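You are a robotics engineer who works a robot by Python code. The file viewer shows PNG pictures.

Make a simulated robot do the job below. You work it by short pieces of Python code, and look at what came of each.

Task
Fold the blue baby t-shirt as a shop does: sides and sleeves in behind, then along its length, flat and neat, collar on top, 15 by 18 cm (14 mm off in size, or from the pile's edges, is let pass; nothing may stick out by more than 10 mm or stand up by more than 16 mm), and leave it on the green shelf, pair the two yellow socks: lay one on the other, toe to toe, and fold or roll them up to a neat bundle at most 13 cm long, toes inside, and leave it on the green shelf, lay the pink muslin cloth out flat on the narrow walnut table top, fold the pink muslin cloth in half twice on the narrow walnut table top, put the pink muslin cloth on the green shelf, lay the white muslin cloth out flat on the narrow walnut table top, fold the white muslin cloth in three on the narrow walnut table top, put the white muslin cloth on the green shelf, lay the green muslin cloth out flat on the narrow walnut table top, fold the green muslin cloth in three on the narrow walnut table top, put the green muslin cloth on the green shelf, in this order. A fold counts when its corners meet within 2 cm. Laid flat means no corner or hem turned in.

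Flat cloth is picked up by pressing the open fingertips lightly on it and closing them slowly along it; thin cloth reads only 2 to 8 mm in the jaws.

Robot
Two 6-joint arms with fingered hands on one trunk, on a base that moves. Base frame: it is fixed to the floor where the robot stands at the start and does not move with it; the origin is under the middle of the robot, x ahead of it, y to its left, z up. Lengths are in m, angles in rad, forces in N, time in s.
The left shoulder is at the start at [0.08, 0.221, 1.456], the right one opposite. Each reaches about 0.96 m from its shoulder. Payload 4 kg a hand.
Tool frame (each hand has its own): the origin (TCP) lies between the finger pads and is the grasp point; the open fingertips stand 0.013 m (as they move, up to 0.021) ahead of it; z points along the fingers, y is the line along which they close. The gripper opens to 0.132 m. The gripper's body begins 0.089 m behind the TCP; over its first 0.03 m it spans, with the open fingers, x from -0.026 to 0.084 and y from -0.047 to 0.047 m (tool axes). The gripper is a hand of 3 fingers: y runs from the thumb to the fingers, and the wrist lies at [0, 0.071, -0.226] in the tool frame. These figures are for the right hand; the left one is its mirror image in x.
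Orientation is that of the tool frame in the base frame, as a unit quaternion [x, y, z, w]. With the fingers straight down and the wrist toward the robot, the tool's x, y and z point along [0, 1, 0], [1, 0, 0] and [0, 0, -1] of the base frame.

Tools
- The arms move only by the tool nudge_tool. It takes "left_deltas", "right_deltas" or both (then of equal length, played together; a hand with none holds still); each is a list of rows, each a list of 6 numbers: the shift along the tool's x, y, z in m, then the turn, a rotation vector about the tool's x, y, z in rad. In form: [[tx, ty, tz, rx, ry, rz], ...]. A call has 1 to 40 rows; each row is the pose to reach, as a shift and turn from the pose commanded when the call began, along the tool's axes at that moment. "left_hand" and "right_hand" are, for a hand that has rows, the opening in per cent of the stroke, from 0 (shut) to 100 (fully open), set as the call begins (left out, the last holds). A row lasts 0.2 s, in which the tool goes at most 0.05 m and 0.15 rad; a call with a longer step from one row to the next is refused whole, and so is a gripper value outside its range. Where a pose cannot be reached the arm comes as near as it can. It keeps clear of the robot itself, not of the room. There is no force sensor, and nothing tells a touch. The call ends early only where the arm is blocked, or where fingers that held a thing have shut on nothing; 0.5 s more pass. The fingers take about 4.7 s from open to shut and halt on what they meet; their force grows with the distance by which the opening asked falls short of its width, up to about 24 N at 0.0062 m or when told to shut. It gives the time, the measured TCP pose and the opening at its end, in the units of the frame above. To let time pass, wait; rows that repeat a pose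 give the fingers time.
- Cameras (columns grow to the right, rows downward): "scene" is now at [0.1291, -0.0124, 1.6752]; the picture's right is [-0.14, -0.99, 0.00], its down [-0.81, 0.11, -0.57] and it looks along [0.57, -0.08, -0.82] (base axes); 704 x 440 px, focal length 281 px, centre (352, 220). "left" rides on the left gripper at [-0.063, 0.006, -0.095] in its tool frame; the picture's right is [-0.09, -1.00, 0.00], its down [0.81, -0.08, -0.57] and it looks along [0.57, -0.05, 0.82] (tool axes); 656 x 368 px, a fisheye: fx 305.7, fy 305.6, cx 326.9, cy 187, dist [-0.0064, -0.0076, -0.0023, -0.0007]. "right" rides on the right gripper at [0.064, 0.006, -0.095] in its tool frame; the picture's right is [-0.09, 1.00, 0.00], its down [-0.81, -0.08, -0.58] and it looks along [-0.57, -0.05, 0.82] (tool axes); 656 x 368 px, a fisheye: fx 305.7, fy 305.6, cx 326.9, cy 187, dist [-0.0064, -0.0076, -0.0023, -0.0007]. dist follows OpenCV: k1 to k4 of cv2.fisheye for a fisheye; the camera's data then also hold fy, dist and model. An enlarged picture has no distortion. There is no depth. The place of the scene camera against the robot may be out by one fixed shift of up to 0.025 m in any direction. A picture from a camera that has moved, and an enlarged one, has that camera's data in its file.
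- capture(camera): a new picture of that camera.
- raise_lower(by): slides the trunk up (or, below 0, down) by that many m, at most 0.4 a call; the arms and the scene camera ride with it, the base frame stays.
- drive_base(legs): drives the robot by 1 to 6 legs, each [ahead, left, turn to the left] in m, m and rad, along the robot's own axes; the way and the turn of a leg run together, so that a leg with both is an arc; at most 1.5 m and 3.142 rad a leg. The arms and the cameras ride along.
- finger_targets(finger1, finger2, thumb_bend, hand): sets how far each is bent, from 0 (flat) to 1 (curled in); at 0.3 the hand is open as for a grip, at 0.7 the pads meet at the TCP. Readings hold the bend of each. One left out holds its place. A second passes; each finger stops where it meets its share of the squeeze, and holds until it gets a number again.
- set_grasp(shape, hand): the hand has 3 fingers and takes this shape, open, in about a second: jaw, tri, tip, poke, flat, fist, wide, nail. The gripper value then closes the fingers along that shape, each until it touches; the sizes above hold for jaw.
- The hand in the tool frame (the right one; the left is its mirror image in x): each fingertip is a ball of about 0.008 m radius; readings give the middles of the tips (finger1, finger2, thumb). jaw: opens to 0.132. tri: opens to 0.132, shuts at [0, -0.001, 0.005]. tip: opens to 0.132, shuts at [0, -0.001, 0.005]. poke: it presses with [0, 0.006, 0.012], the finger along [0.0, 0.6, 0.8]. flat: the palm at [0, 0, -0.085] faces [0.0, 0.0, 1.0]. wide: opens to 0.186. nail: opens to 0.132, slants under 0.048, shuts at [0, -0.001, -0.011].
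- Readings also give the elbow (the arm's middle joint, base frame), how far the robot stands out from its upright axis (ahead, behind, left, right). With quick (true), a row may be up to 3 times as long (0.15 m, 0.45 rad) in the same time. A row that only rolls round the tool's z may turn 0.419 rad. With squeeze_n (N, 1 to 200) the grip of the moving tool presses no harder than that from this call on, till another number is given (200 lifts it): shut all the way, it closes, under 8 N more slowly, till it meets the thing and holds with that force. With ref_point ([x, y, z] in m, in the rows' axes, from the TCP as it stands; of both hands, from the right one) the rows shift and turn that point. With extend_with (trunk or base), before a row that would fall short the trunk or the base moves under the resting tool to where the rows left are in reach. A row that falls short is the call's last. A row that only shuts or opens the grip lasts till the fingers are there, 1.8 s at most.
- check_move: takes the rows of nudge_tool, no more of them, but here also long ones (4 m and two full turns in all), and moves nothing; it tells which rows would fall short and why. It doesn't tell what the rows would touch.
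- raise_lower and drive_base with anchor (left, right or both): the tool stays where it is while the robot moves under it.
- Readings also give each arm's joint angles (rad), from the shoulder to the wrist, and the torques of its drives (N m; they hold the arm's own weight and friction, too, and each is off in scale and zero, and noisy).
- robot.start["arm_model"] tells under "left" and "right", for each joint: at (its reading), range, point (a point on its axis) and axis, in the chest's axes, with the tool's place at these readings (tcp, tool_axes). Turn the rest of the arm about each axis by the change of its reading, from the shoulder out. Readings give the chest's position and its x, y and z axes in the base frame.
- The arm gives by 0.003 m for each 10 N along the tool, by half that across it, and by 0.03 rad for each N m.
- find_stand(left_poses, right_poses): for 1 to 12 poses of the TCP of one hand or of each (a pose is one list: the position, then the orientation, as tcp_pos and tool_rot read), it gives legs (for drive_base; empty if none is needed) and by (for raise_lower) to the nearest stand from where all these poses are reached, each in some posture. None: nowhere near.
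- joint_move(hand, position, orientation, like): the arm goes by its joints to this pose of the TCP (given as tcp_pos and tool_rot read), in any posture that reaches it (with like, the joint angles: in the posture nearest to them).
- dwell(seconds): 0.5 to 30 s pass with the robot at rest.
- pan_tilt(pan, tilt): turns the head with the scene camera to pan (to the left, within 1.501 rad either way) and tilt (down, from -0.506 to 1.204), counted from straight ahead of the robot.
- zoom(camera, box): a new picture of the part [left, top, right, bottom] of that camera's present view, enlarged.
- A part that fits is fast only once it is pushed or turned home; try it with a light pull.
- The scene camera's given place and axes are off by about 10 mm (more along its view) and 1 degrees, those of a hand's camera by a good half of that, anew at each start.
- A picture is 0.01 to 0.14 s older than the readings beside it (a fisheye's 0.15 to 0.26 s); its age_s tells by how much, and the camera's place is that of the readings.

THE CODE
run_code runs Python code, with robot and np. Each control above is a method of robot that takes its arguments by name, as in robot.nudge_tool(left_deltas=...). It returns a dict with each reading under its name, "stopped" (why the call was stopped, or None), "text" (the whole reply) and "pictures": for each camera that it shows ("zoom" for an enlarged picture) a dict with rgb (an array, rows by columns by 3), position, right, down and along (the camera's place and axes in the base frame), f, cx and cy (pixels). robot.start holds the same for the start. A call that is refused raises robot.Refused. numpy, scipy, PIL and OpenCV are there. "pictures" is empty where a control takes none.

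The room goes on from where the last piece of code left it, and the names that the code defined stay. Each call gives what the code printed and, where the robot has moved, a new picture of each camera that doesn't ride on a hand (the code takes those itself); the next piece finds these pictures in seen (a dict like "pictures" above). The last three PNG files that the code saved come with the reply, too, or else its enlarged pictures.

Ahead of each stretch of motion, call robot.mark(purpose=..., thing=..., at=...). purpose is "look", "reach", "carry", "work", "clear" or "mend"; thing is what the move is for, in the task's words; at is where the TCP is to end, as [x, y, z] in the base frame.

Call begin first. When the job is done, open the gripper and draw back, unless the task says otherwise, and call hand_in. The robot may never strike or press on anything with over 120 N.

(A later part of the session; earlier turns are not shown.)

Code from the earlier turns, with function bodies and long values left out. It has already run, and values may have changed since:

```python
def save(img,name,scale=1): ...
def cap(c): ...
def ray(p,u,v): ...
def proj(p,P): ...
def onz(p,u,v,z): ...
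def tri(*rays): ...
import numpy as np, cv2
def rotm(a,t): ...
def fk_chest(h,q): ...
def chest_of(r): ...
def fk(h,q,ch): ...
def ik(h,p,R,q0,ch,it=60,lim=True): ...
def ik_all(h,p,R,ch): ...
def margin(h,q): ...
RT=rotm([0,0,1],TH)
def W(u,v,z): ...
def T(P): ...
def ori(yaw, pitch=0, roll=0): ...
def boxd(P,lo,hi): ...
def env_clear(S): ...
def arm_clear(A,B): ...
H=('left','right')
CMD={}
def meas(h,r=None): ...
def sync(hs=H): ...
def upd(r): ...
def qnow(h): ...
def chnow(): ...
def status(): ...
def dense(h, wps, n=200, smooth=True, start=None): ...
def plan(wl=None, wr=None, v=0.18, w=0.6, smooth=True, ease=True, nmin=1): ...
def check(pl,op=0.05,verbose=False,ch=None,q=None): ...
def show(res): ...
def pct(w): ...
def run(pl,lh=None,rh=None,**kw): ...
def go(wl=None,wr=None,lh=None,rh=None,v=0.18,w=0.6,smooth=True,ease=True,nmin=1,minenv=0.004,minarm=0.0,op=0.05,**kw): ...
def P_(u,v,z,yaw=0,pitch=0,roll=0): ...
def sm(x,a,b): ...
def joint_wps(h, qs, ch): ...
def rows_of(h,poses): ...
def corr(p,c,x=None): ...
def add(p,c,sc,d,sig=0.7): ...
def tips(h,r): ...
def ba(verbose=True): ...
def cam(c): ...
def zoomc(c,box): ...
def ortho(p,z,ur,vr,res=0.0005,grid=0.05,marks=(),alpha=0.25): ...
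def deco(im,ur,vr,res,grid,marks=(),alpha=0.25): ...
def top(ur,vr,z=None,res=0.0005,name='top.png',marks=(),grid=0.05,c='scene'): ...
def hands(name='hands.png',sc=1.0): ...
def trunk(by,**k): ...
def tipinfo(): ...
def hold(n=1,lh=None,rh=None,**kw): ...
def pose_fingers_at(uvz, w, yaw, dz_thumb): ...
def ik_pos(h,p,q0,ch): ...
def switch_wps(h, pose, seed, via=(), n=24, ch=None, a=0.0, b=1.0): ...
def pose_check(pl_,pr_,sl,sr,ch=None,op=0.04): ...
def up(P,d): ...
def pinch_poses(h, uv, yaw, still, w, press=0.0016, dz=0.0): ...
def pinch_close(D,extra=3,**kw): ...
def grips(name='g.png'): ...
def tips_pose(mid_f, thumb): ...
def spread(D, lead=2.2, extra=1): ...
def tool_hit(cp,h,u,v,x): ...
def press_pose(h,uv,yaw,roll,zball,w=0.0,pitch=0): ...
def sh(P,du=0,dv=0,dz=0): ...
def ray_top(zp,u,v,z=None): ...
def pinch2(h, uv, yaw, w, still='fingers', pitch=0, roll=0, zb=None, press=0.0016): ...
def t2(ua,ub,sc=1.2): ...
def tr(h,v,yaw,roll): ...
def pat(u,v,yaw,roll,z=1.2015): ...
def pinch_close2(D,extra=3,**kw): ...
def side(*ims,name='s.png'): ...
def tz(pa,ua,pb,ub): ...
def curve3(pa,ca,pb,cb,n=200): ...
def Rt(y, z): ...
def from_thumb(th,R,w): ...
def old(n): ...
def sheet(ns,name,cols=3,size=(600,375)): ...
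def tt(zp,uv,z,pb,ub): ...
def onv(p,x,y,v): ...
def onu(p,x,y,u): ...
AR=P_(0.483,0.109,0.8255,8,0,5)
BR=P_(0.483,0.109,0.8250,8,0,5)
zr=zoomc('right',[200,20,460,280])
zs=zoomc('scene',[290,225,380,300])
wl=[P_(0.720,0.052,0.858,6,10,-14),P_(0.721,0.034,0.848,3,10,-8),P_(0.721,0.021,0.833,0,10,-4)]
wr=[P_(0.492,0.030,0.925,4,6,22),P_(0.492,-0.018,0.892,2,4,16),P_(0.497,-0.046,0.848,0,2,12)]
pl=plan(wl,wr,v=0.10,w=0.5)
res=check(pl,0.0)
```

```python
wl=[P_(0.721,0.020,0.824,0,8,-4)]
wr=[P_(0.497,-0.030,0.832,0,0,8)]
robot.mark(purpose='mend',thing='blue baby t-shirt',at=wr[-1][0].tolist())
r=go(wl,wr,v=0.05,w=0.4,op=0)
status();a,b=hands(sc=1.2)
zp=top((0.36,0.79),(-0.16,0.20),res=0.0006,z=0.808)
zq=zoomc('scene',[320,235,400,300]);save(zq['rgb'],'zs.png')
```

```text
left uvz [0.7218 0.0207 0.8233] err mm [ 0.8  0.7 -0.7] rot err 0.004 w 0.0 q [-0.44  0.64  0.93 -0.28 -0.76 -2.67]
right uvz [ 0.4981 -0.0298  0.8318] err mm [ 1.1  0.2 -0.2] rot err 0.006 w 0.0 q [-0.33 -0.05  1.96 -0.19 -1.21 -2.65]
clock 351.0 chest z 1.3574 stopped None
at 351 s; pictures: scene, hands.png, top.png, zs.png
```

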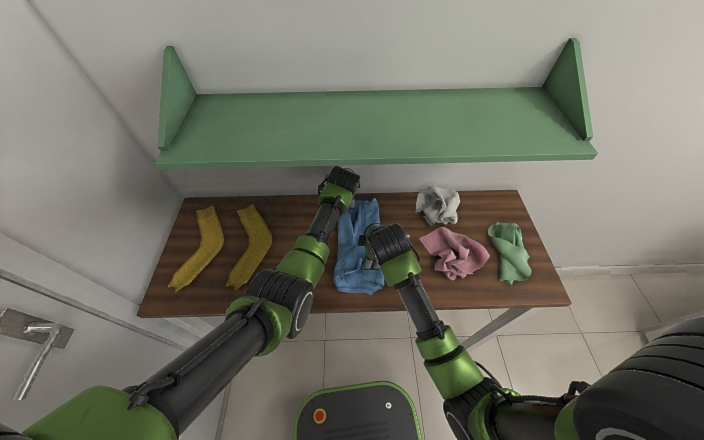

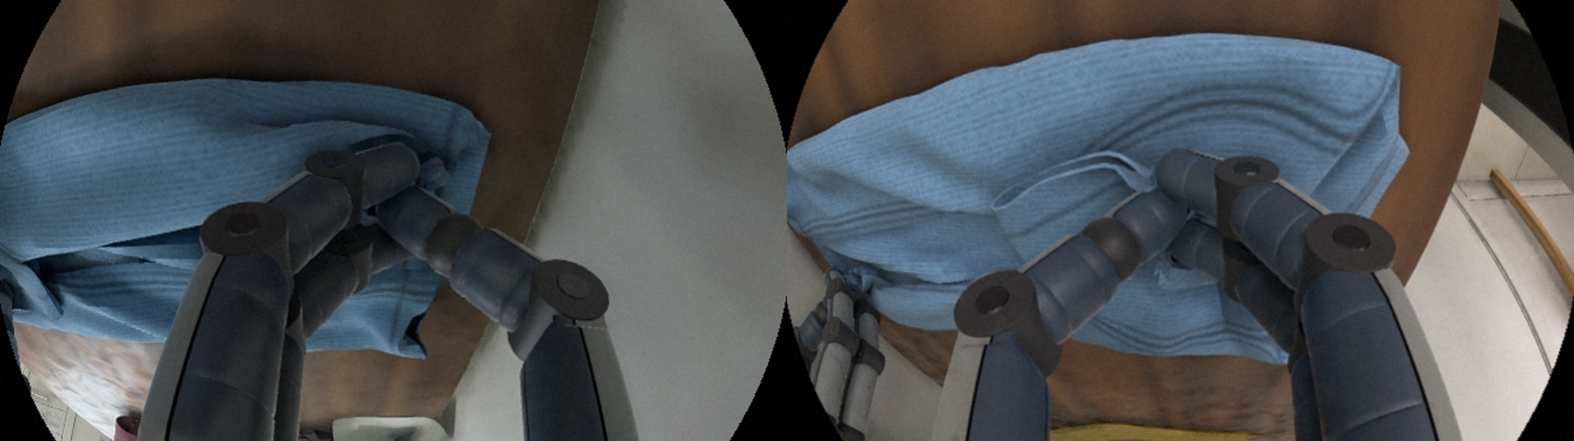

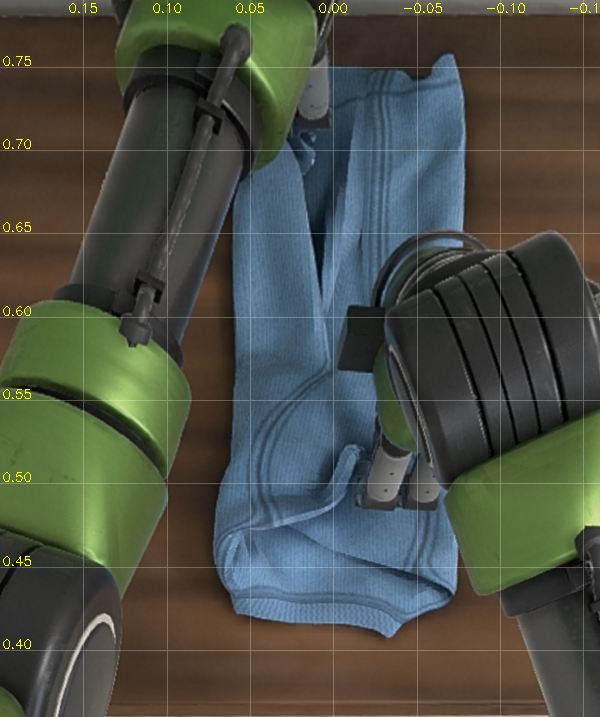

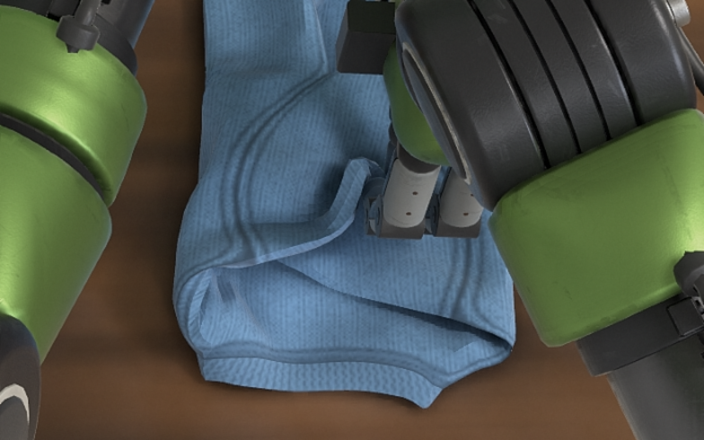

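```python
robot.mark(purpose='mend',thing='blue baby t-shirt',at=W(0.46,0.075,0.88).tolist())
wl=[P_(0.721,0.022,0.856,0,12,-6),P_(0.60,0.075,0.885,2,14,-14),P_(0.47,0.085,0.885,2,10,-16)]
wr=[P_(0.497,-0.032,0.862,0,2,10),P_(0.485,-0.06,0.88,0,6,14),P_(0.46,-0.08,0.885,0,10,16)]
pl=plan(wl,wr,v=0.18,w=0.6)
for h in H:pl[h]=[CMD[h]]*3+pl[h]
res=check(pl,0.025);show(res)
assert res['ik']<0.002 and res['arm'][0]>-0.001 and res['env'][0]>0.003
r=run(pl,0.025,0.025)
status();a,b=hands(sc=1.2)
zp=top((0.36,0.79),(-0.16,0.20),res=0.0006,z=0.808)
```

```text
{'ik': 0, 'mar': (0.2, 'left', 8, [-0.34, 0.18, 1.75, -0.03, -0.97, -2.81]), 'env': (0.02, 'fing', 'table', 'left', 0), 'arm': (0.051, 'fore', 'flange', 0), 'jump': 0.19, 'N': 14} {'left': [-0.37, -0.12, 2.12, -0.01, -1.09, -2.76], 'right': [-0.16, -0.29, 2.26, -0.0, -1.06, -2.79]}
left uvz [0.4709 0.0866 0.8844] err mm [ 0.9  1.6 -0.6] rot err 0.007 w 0.0254 q [-0.37 -0.13  2.12 -0.02 -1.09 -2.77]
right uvz [ 0.4615 -0.0789  0.884 ] err mm [ 1.5  1.1 -1. ] rot err 0.005 w 0.0245 q [-0.17 -0.29  2.26 -0.01 -1.06 -2.78]
clock 355.1 chest z 1.3574 stopped None
at 355 s; pictures: scene, hands.png, top.png
```

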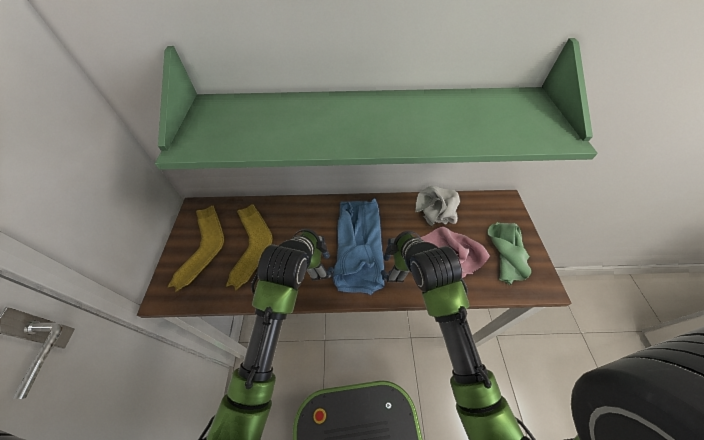

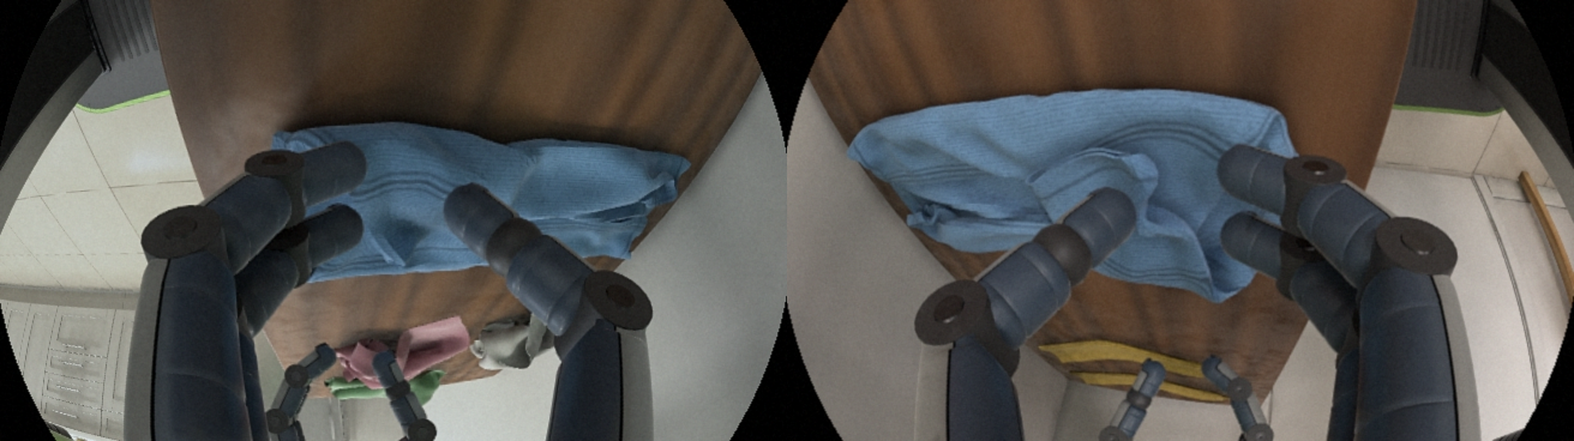

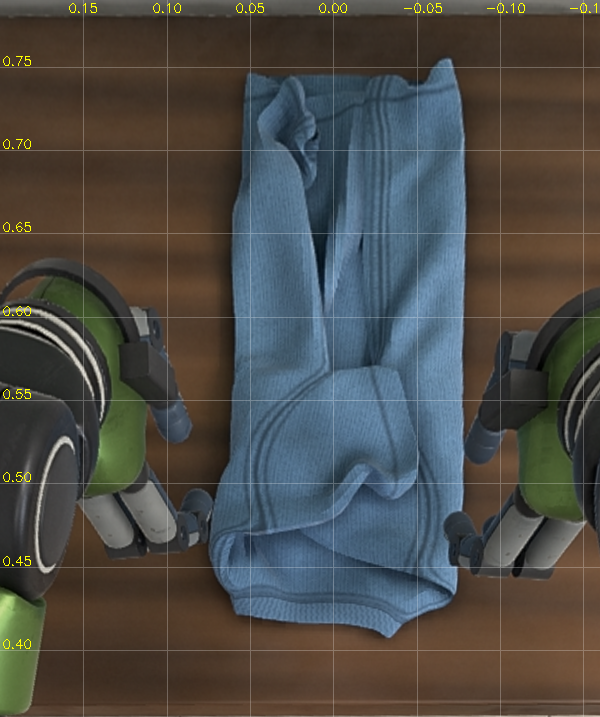

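```python
zq=zoomc('scene',[330,193,392,250]);save(zq['rgb'],'zs.png')
zl=zoomc('left',[430,90,590,250]);zr=zoomc('right',[40,80,200,240]);side(zl['rgb'],zr['rgb'])
```

```text
at 355 s; pictures: zs.png, s.png
```

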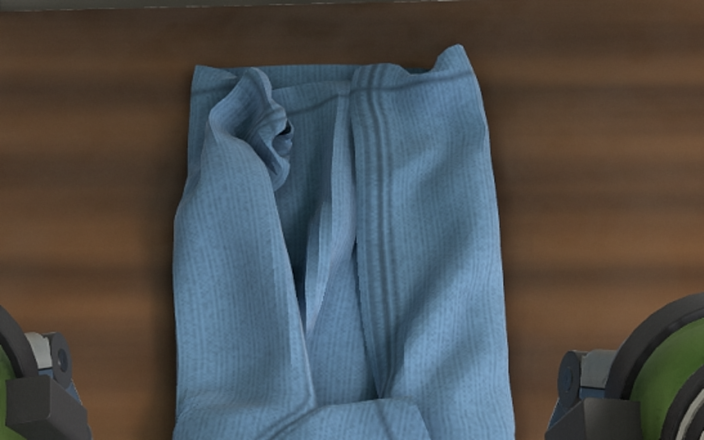

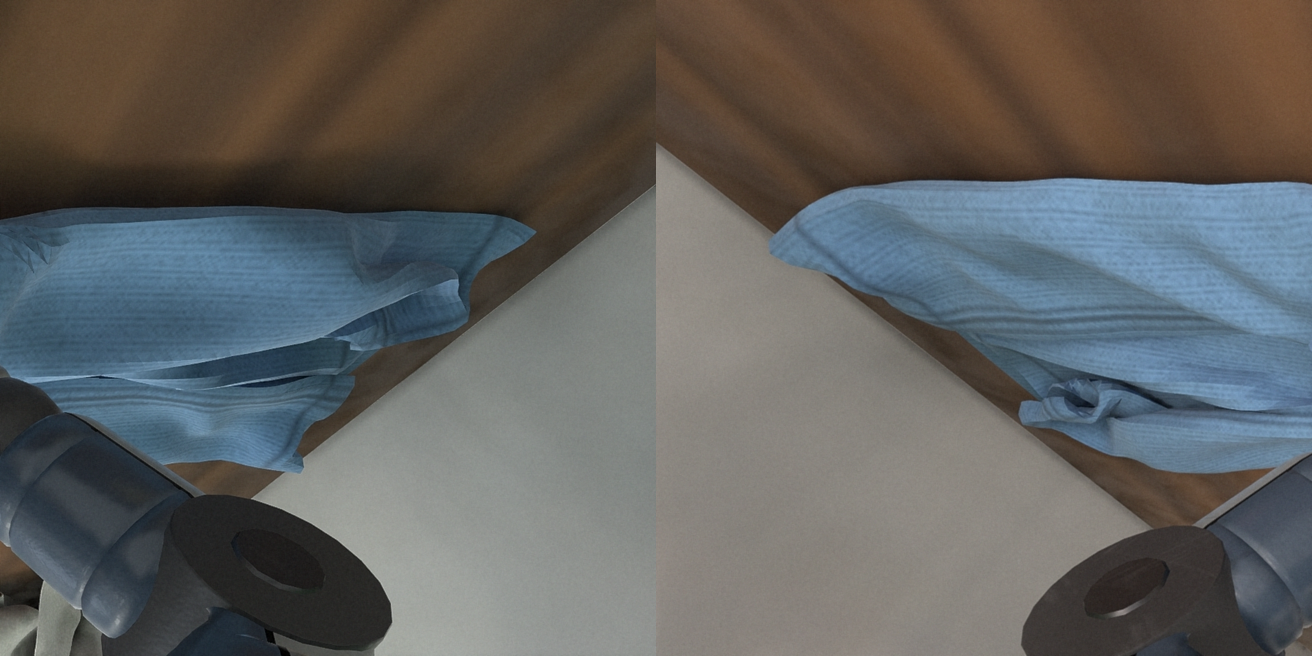

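```python
zb=0.8112
L0_,w_=tips_pose((0.458,0.053,zb),(0.555,0.049,zb));R0_,w2=tips_pose((0.452,-0.058,zb),(0.549,-0.067,zb))
L1_,_=tips_pose((0.397,0.047,zb),(0.4935,0.059,zb));R1_,_=tips_pose((0.397,-0.066,zb),(0.494,-0.069,zb))
print(w_,w2)
robot.mark(purpose='mend',thing='blue baby t-shirt',at=L1_[0].tolist())
pl=plan([up(L0_,0.045),up(L0_,0.012)],[up(R0_,0.045),up(R0_,0.012)],v=0.08,w=0.4,nmin=9);res=check(pl,w_);show(res)
assert res['ik']<0.002 and res['arm'][0]>-0.001 and res['env'][0]>0.003
r=run(pl,w_,w2)
r=go([L0_],[R0_],v=0.04,op=w_,minenv=0.002);status()
r=go([L1_],[R1_],v=0.06,op=w_,minenv=0.002);status()
r=go([up(L1_,0.05)],[up(R1_,0.05)],v=0.12,op=w_,minenv=0.002)
a,b=hands(sc=1.2)
zp=top((0.33,0.76),(-0.16,0.20),res=0.0006,z=0.808)
```

```text
0.08008243919473805 0.08041663102366048
{'ik': 0, 'mar': (0.23, 'right', 0, [-0.17, -0.27, 2.25, -0.02, -1.09, -2.78]), 'env': (0.03, 'fing', 'table', 'left', 8), 'arm': (0.003, 'wrist', 'wrist', 5), 'jump': 0.08, 'N': 9} {'left': [-0.53, 0.12, 1.74, -0.25, -1.23, -2.75], 'right': [-0.33, -0.03, 1.92, -0.34, -1.29, -2.62]}
left uvz [0.5066 0.052  0.8171] err mm [0.5 1.  1.4] rot err 0.004 w 0.0803 q [-0.54  0.11  1.73 -0.26 -1.2  -2.74]
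right uvz [ 0.5012 -0.0618  0.8178] err mm [1.2 0.7 2.1] rot err 0.007 w 0.0814 q [-0.33 -0.04  1.9  -0.35 -1.26 -2.6 ]
clock 358.5 chest z 1.3576 stopped None
left uvz [0.4466 0.0541 0.8169] err mm [1.8 1.1 1.2] rot err 0.005 w 0.0808 q [-0.62 -0.02  1.88 -0.4  -1.3  -2.51]
right uvz [ 0.4478 -0.066   0.8174] err mm [2.7 1.5 1.7] rot err 0.009 w 0.0805 q [-0.38 -0.18  2.04 -0.34 -1.26 -2.61]
clock 360.7 chest z 1.3574 stopped None
at 362 s; pictures: scene, hands.png, top.png
```

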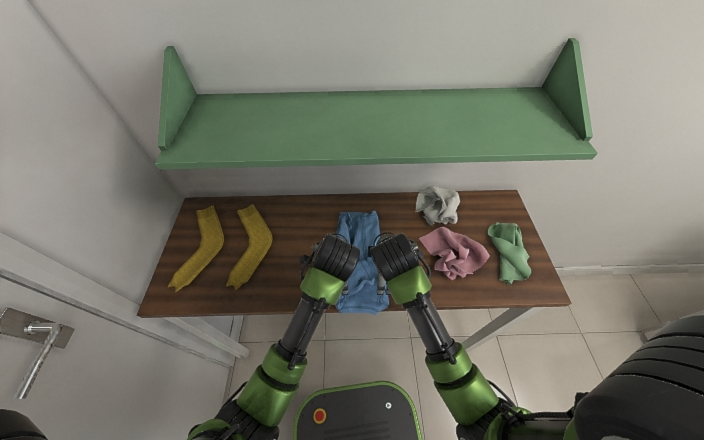

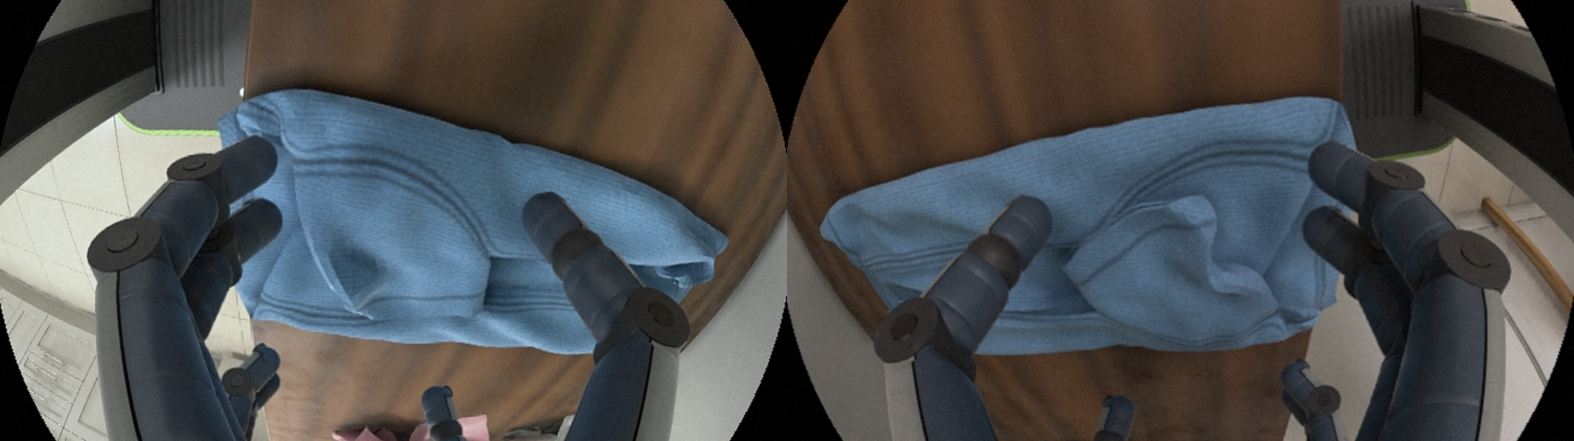

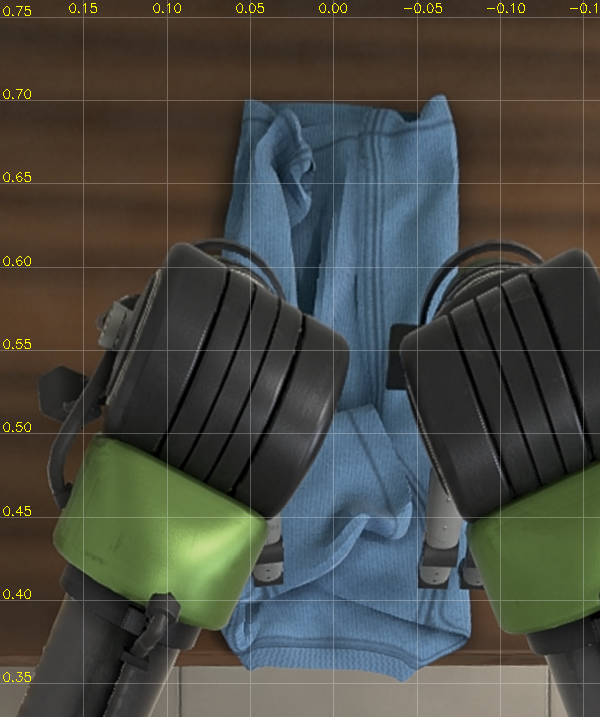

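```python
ia=ortho(a,0.809,(0.33,0.72),(-0.12,0.12),0.0006,grid=0.025);ib=ortho(b,0.809,(0.33,0.72),(-0.12,0.12),0.0006,grid=0.025)
zl=zoomc('left',[150,40,330,220])
side(ia,ib,zl['rgb'])
```

```text
at 362 s; pictures: s.png
```

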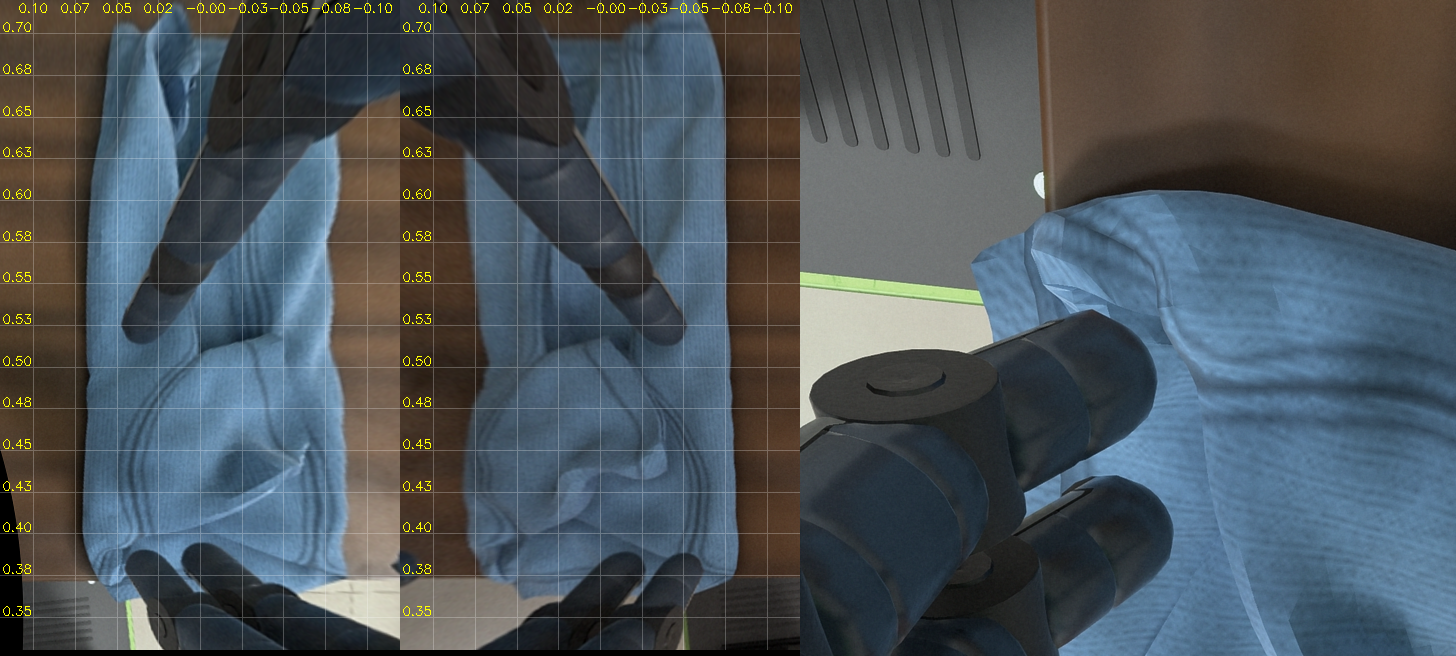

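```python
PR=P_(0.645,-0.057,0.8165,0,0,6)
PL0=P_(0.640,0.014,0.8235,-3,0,-8)
robot.mark(purpose='mend',thing='blue baby t-shirt',at=PL0[0].tolist())
pl=plan([P_(0.56,0.03,0.862,-2,2,-6),up(PL0,0.03)],[P_(0.56,-0.06,0.86,0,2,5),up(PR,0.012)],v=0.16,w=0.4,nmin=8);res=check(pl,0.04);show(res)
assert res['ik']<0.002 and res['arm'][0]>-0.001 and res['env'][0]>0.003
r=run(pl,0.034,0.04)
r=go([PL0],[PR],v=0.06,op=0.04,minenv=0.002,minarm=-0.001);status()
a,b=hands(sc=1.2)
```

```text
{'ik': 0, 'mar': (0.18, 'right', 7, [-0.16, 0.29, 1.53, -0.11, -1.12, -2.82]), 'env': (0.029, 'fing', 'table', 'right', 8), 'arm': (0.005, 'wrist', 'wrist', 0), 'jump': 0.12, 'N': 9} {'left': [-0.44, 0.47, 1.31, -0.09, -1.07, -2.8], 'right': [-0.16, 0.3, 1.5, -0.11, -1.11, -2.82]}
left uvz [0.6405 0.0147 0.8228] err mm [ 0.5  0.7 -0.7] rot err 0.005 w 0.0342 q [-0.45  0.45  1.26 -0.1  -1.   -2.79]
right uvz [ 0.6466 -0.0565  0.8185] err mm [1.6 0.5 2. ] rot err 0.007 w 0.0397 q [-0.16  0.29  1.49 -0.11 -1.08 -2.81]
clock 366.0 chest z 1.3574 stopped None
at 366 s; pictures: scene, hands.png
```

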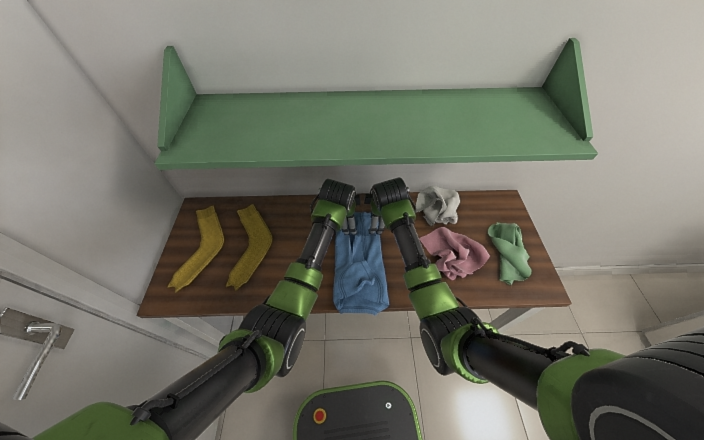

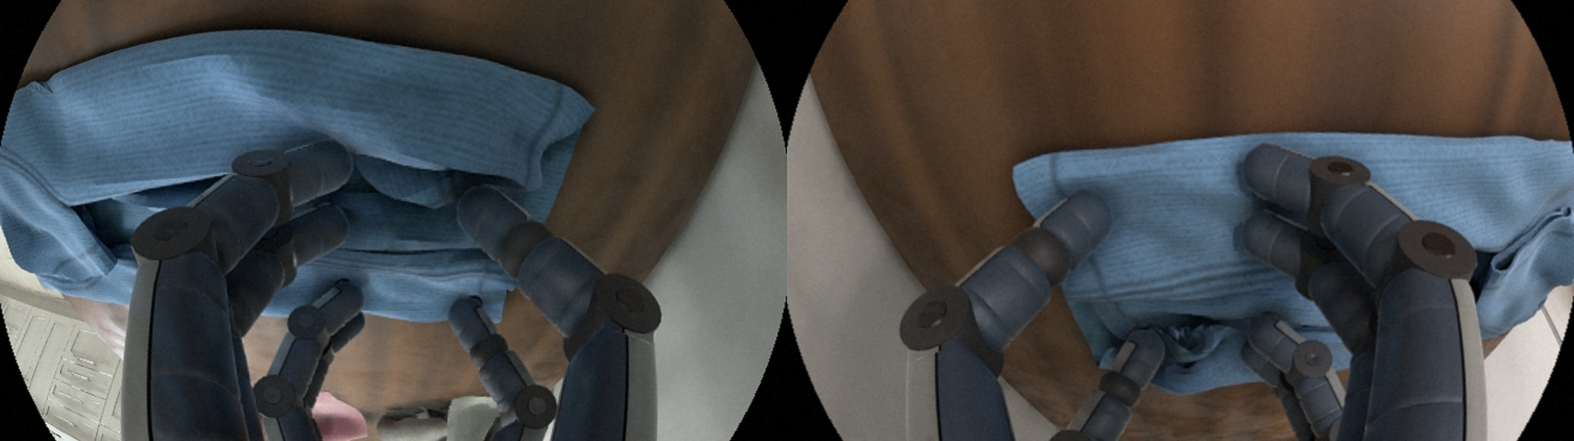

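```python
zl=zoomc('left',[260,50,510,230]);zr=zoomc('right',[230,230,430,368]);side(zl['rgb'],zr['rgb']);tipinfo()
```

```text
left tips uvz [[0.6168, 0.0273, 0.8163], [0.615, 0.0032, 0.8192], [0.6667, 0.0127, 0.8198]] bend [0.6, 0.6, 0.6] tq [0.96, 17.22, -0.14, 8.66, -0.09, 0.6, -0.09]
right tips uvz [[0.6188, -0.068, 0.8113], [0.6198, -0.044, 0.8143], [0.675, -0.0567, 0.8142]] bend [0.58, 0.58, 0.58] tq [-1.03, 14.73, 0.26, 7.31, -0.19, 0.21, -0.13]
at 366 s; pictures: s.png
```

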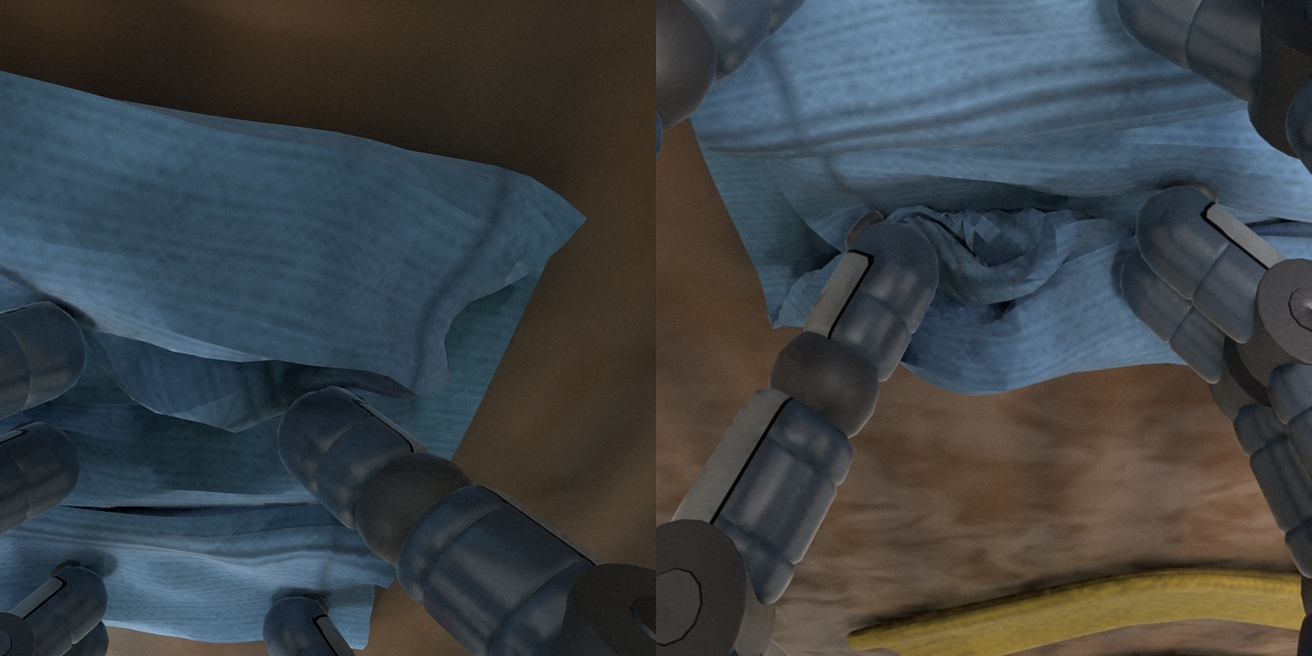

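```python
robot.mark(purpose='mend',thing='blue baby t-shirt',at=W(0.655,0.135,0.83).tolist())
wl=[P_(0.642,0.04,0.8235,-3,0,-8),P_(0.648,0.08,0.8215,0,0,-6),P_(0.655,0.118,0.8205,3,0,-4),P_(0.66,0.135,0.845,4,2,-6)]
r=go(wl,None,v=0.07,op=0.034,minenv=0.002,minarm=-0.001);status()
a,b=hands(sc=1.2)
zp=top((0.45,0.76),(-0.12,0.20),res=0.0005,z=0.808)
```

```text
left uvz [0.6609 0.1355 0.8442] err mm [ 0.9  0.5 -0.8] rot err 0.002 w 0.0342 q [-0.25  0.42  1.37 -0.07 -1.06 -2.88]
right uvz [ 0.6467 -0.0563  0.8185] err mm [1.7 0.7 2. ] rot err 0.008 w 0.0403 q [-0.16  0.29  1.49 -0.11 -1.08 -2.81]
clock 369.1 chest z 1.3574 stopped None
at 369 s; pictures: scene, hands.png, top.png
```

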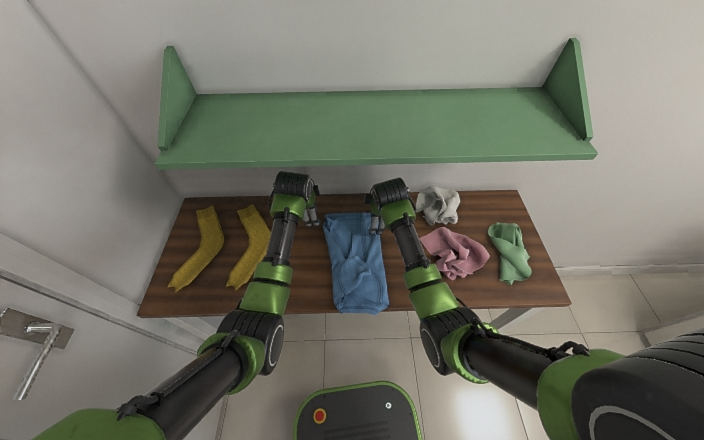

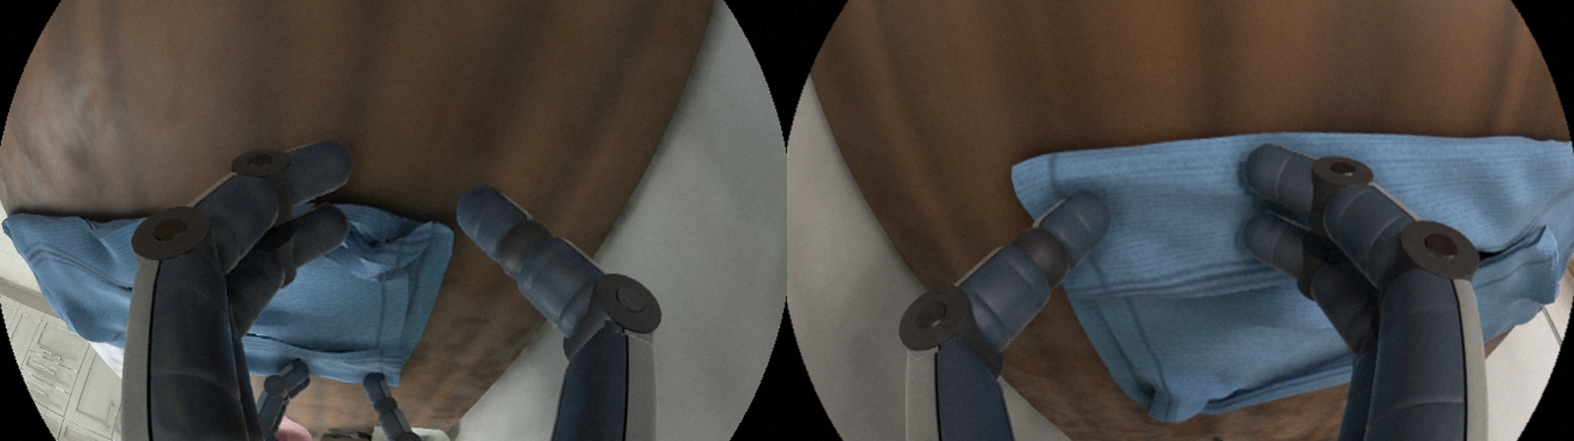

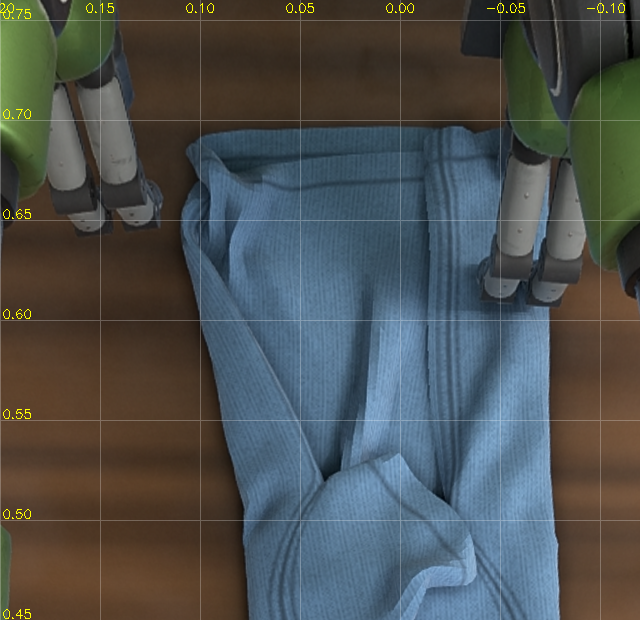

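```python
zl=zoomc('left',[250,140,400,290]);zr=zoomc('right',[250,270,400,368]);side(zl['rgb'],zr['rgb'])
zq=zoomc('scene',[315,203,365,262]);save(zq['rgb'],'zs.png')
```

```text
at 369 s; pictures: s.png, zs.png
```

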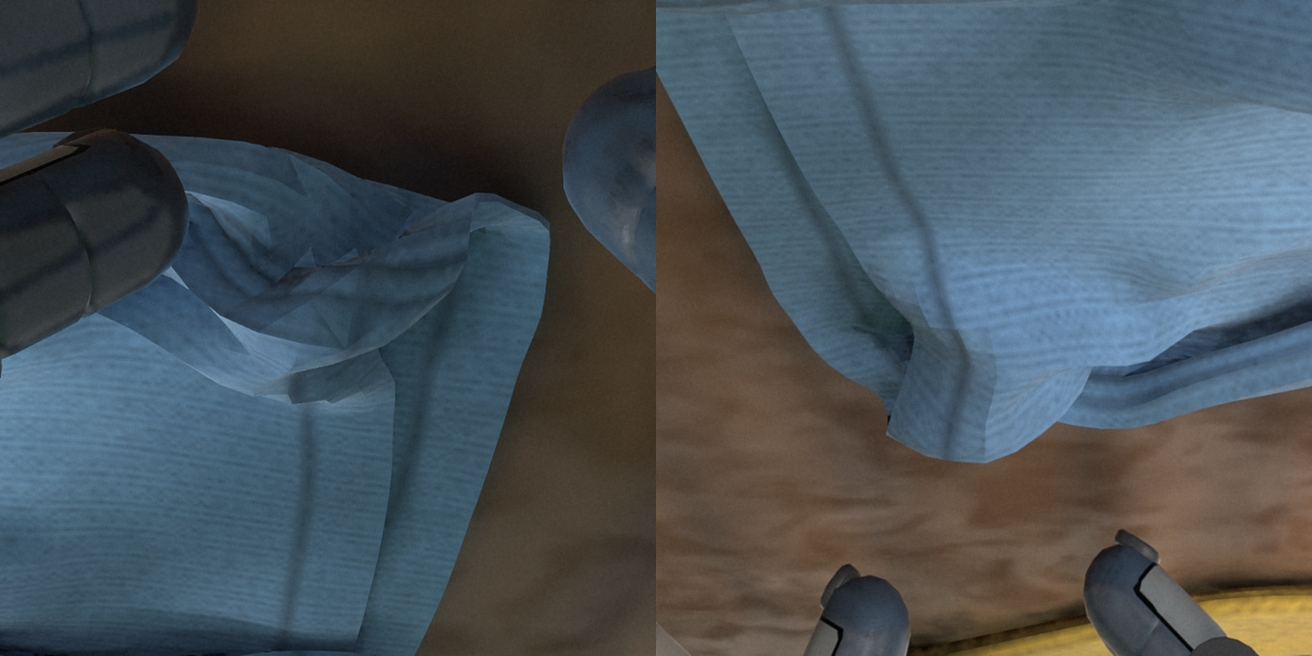

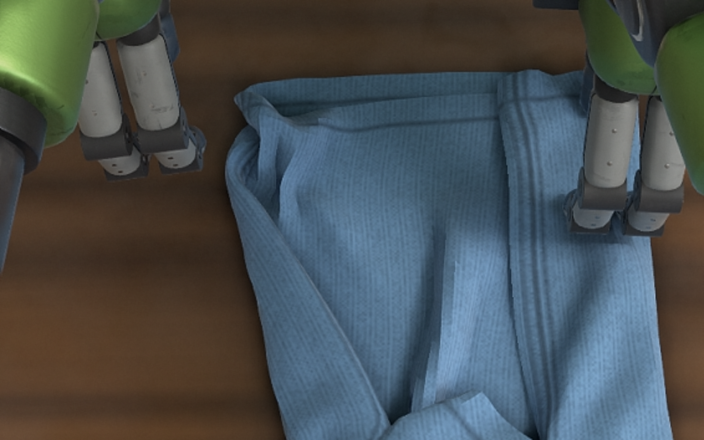

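```python
zp=top((0.33,0.73),(-0.12,0.16),res=0.0005,z=0.808,grid=0.025)
for nm,ua,ub in (('seam end',(470,232),(232,432)),('back kink',(380,348),(330,460))):
    o=tz(zl,ua,zr,ub);print(nm,T(o[0]),np.round(o[1][0],4))
for nm,ua,ub in (('front corner',(549,225),(236,97)),('seam end',(470,232),(245,92)),('seam end2',(470,232),(262,108)),('top',(380,348),(278,120)),('seam bend',(280,300),(262,165))):
    o=tz(zl,ua,zq,ub);print(nm,T(o[0]),np.round(o[1][0],4))
```

```text
seam end [0.6799 0.1056 0.8192] 0.0007
back kink [0.6652 0.0954 0.8291] 0.0043
front corner [0.6874 0.1049 0.8118] 0.004
seam end [0.6813 0.1017 0.8155] 0.0011
seam end2 [0.6824 0.0942 0.805 ] 0.0012
top [0.6692 0.0852 0.8179] 0.0034
seam bend [0.6525 0.0906 0.8129] 0.007
at 369 s; pictures: top.png
```

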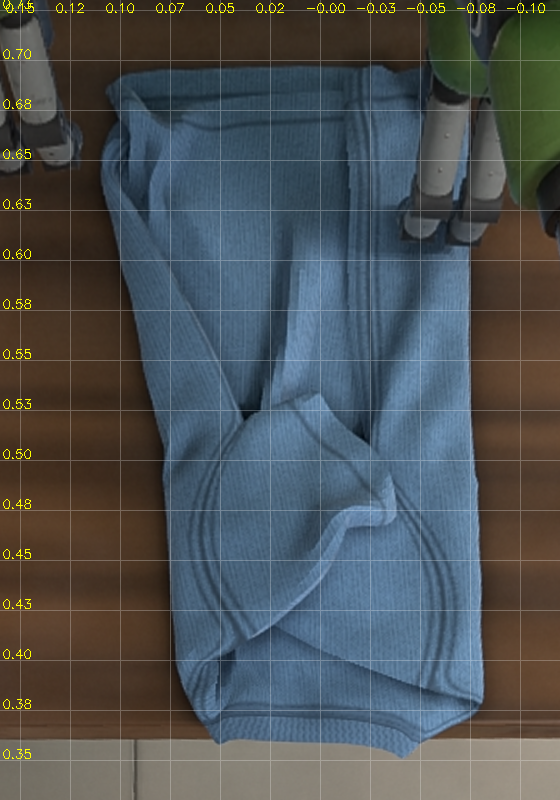

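```python
print(np.round(RT.T@ori(85,0,-10),2))
AL=P_(0.673,0.096,0.8205,85,0,-8)
TR=P_(0.472,-0.022,0.852,0,0,8)
robot.mark(purpose='mend',thing='blue baby t-shirt',at=AL[0].tolist())
pl=plan([P_(0.668,0.118,0.858,45,0,-8),up(AL,0.028)],[P_(0.61,-0.058,0.852,0,2,8),TR],v=0.16,w=0.7);res=check(pl,0.034);show(res)
pose_check(AL,up(TR,-0.02),res['qend']['left'],res['qend']['right'],op=0.034)
assert res['ik']<0.002 and res['arm'][0]>-0.001 and res['env'][0]>0.003
r=run(pl,0.032,0.024)
status();a,b=hands(sc=1.2)
zl=zoomc('left',[230,40,450,260]);zr=zoomc('right',[220,20,440,240]);side(zl['rgb'],zr['rgb'])
```

```text
[[ 1.   -0.09 -0.  ]
 [-0.09 -0.98 -0.17]
 [ 0.02  0.17 -0.98]]
{'ik': 0, 'mar': (0.16, 'left', 0, [-0.25, 0.43, 1.35, -0.09, -1.06, -2.84]), 'env': (0.019, 'fing', 'table', 'right', 0), 'arm': (0.075, 'fore', 'wrist', 12), 'jump': 0.15, 'N': 13} {'left': [-0.38, 0.79, 0.78, -0.55, -1.65, -1.41], 'right': [-0.38, -0.08, 2.04, -0.22, -1.28, -2.61]}
[-0.38  0.82  0.64 -0.55 -1.57 -1.35] 0.0 [-0.38 -0.1   2.   -0.22 -1.23 -2.6 ] 0.0 (0.021, 'thumb', 'table') (0.032, 'fing', 'table') (0.077, 'fore', 'wrist')
STOPPED stopped in row 6 (right hand): the held thing left the tool; the commanded pose is now the measured one
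left uvz [0.6673 0.1236 0.8562] err mm [0. 0. 0.] rot err 0.0 w 0.0322 q [-0.32  0.52  1.27 -0.39 -1.28 -2.28]
right uvz [ 0.625  -0.057   0.8489] err mm [0. 0. 0.] rot err 0.0 w 0.0242 q [-0.17  0.23  1.66 -0.1  -1.16 -2.81]
clock 370.7 chest z 1.3574 stopped stopped in row 6 (right hand): the held thing left the tool; the commanded pose is now the measured one
at 371 s; pictures: scene, hands.png, s.png
```

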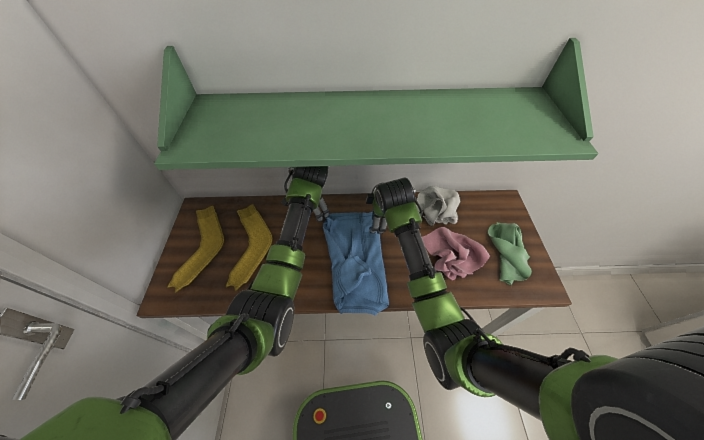

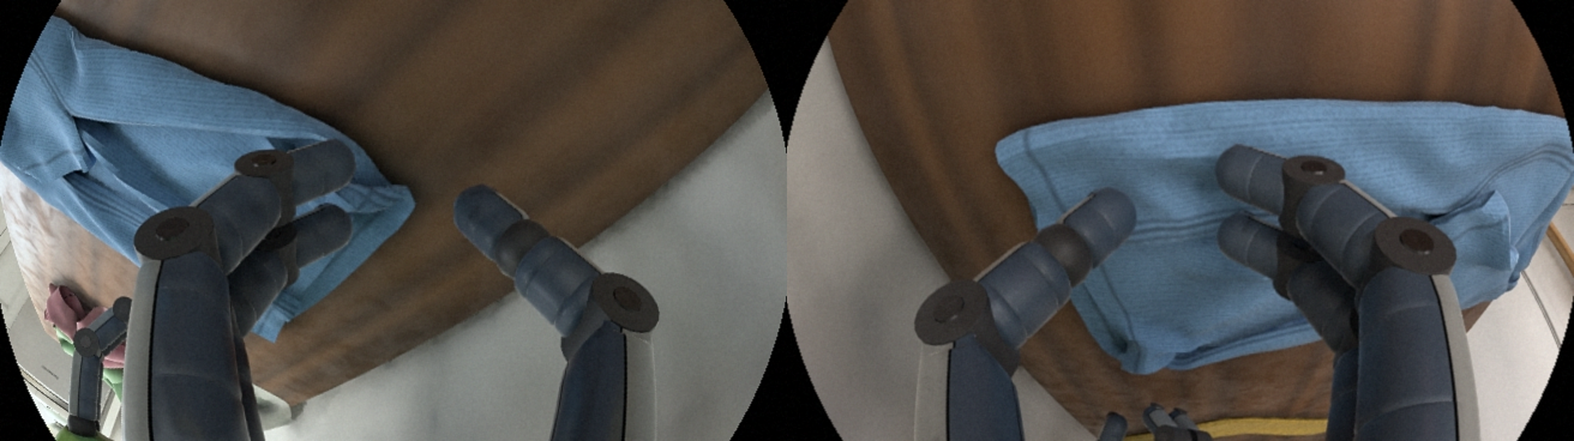

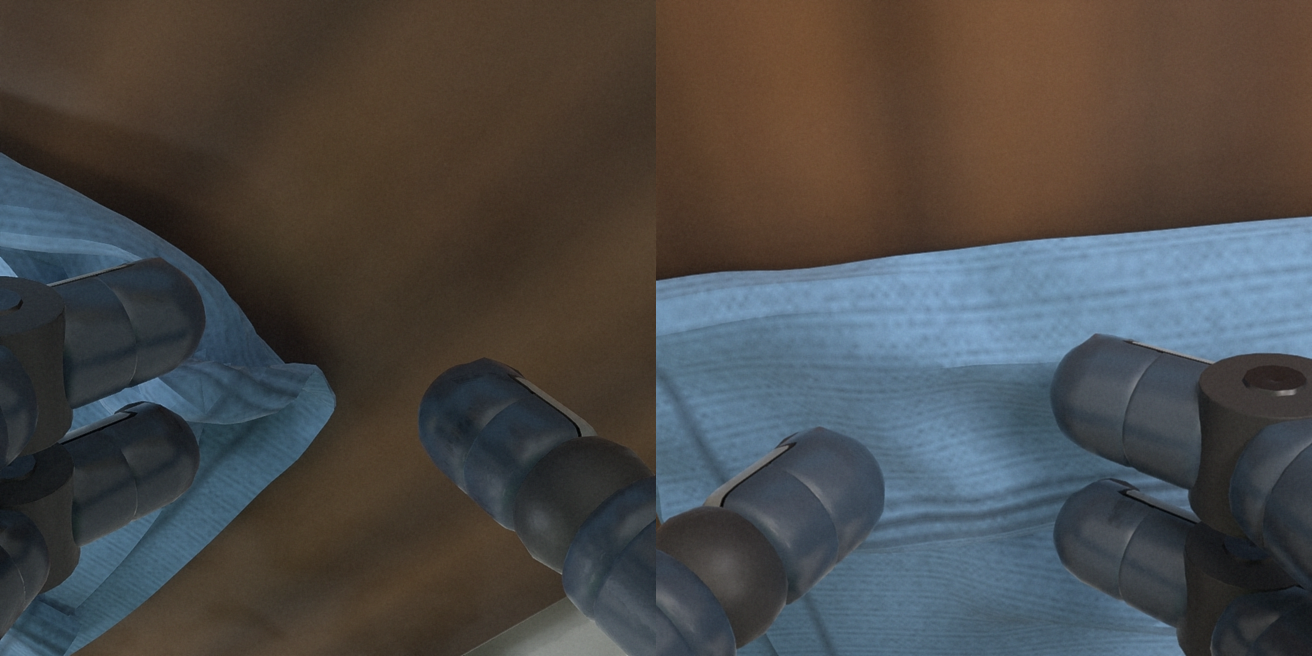

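```python
pl=plan([up(AL,0.028)],[TR],v=0.16,w=0.7);res=check(pl,0.034);show(res)
assert res['ik']<0.002 and res['arm'][0]>-0.001 and res['env'][0]>0.003
r=run(pl)
status();a,b=hands(sc=1.2)
zl=zoomc('left',[230,40,450,260]);zr=zoomc('right',[220,20,440,240]);side(zl['rgb'],zr['rgb'])
```

```text
{'ik': 0, 'mar': (0.19, 'right', 0, [-0.17, 0.22, 1.67, -0.1, -1.16, -2.81]), 'env': (0.025, 'wrist', 'shelf', 'left', 1), 'arm': (0.075, 'fore', 'wrist', 8), 'jump': 0.13, 'N': 9} {'left': [-0.38, 0.79, 0.78, -0.55, -1.66, -1.41], 'right': [-0.38, -0.08, 2.04, -0.22, -1.28, -2.61]}
left uvz [0.6734 0.096  0.8479] err mm [ 0.4  0.  -0.6] rot err 0.004 w 0.0322 q [-0.38  0.78  0.8  -0.56 -1.67 -1.41]
right uvz [ 0.4719 -0.0218  0.8523] err mm [-0.1  0.2  0.3] rot err 0.005 w 0.0242 q [-0.38 -0.09  2.06 -0.23 -1.29 -2.61]
clock 373.1 chest z 1.3574 stopped None
at 373 s; pictures: scene, hands.png, s.png
```

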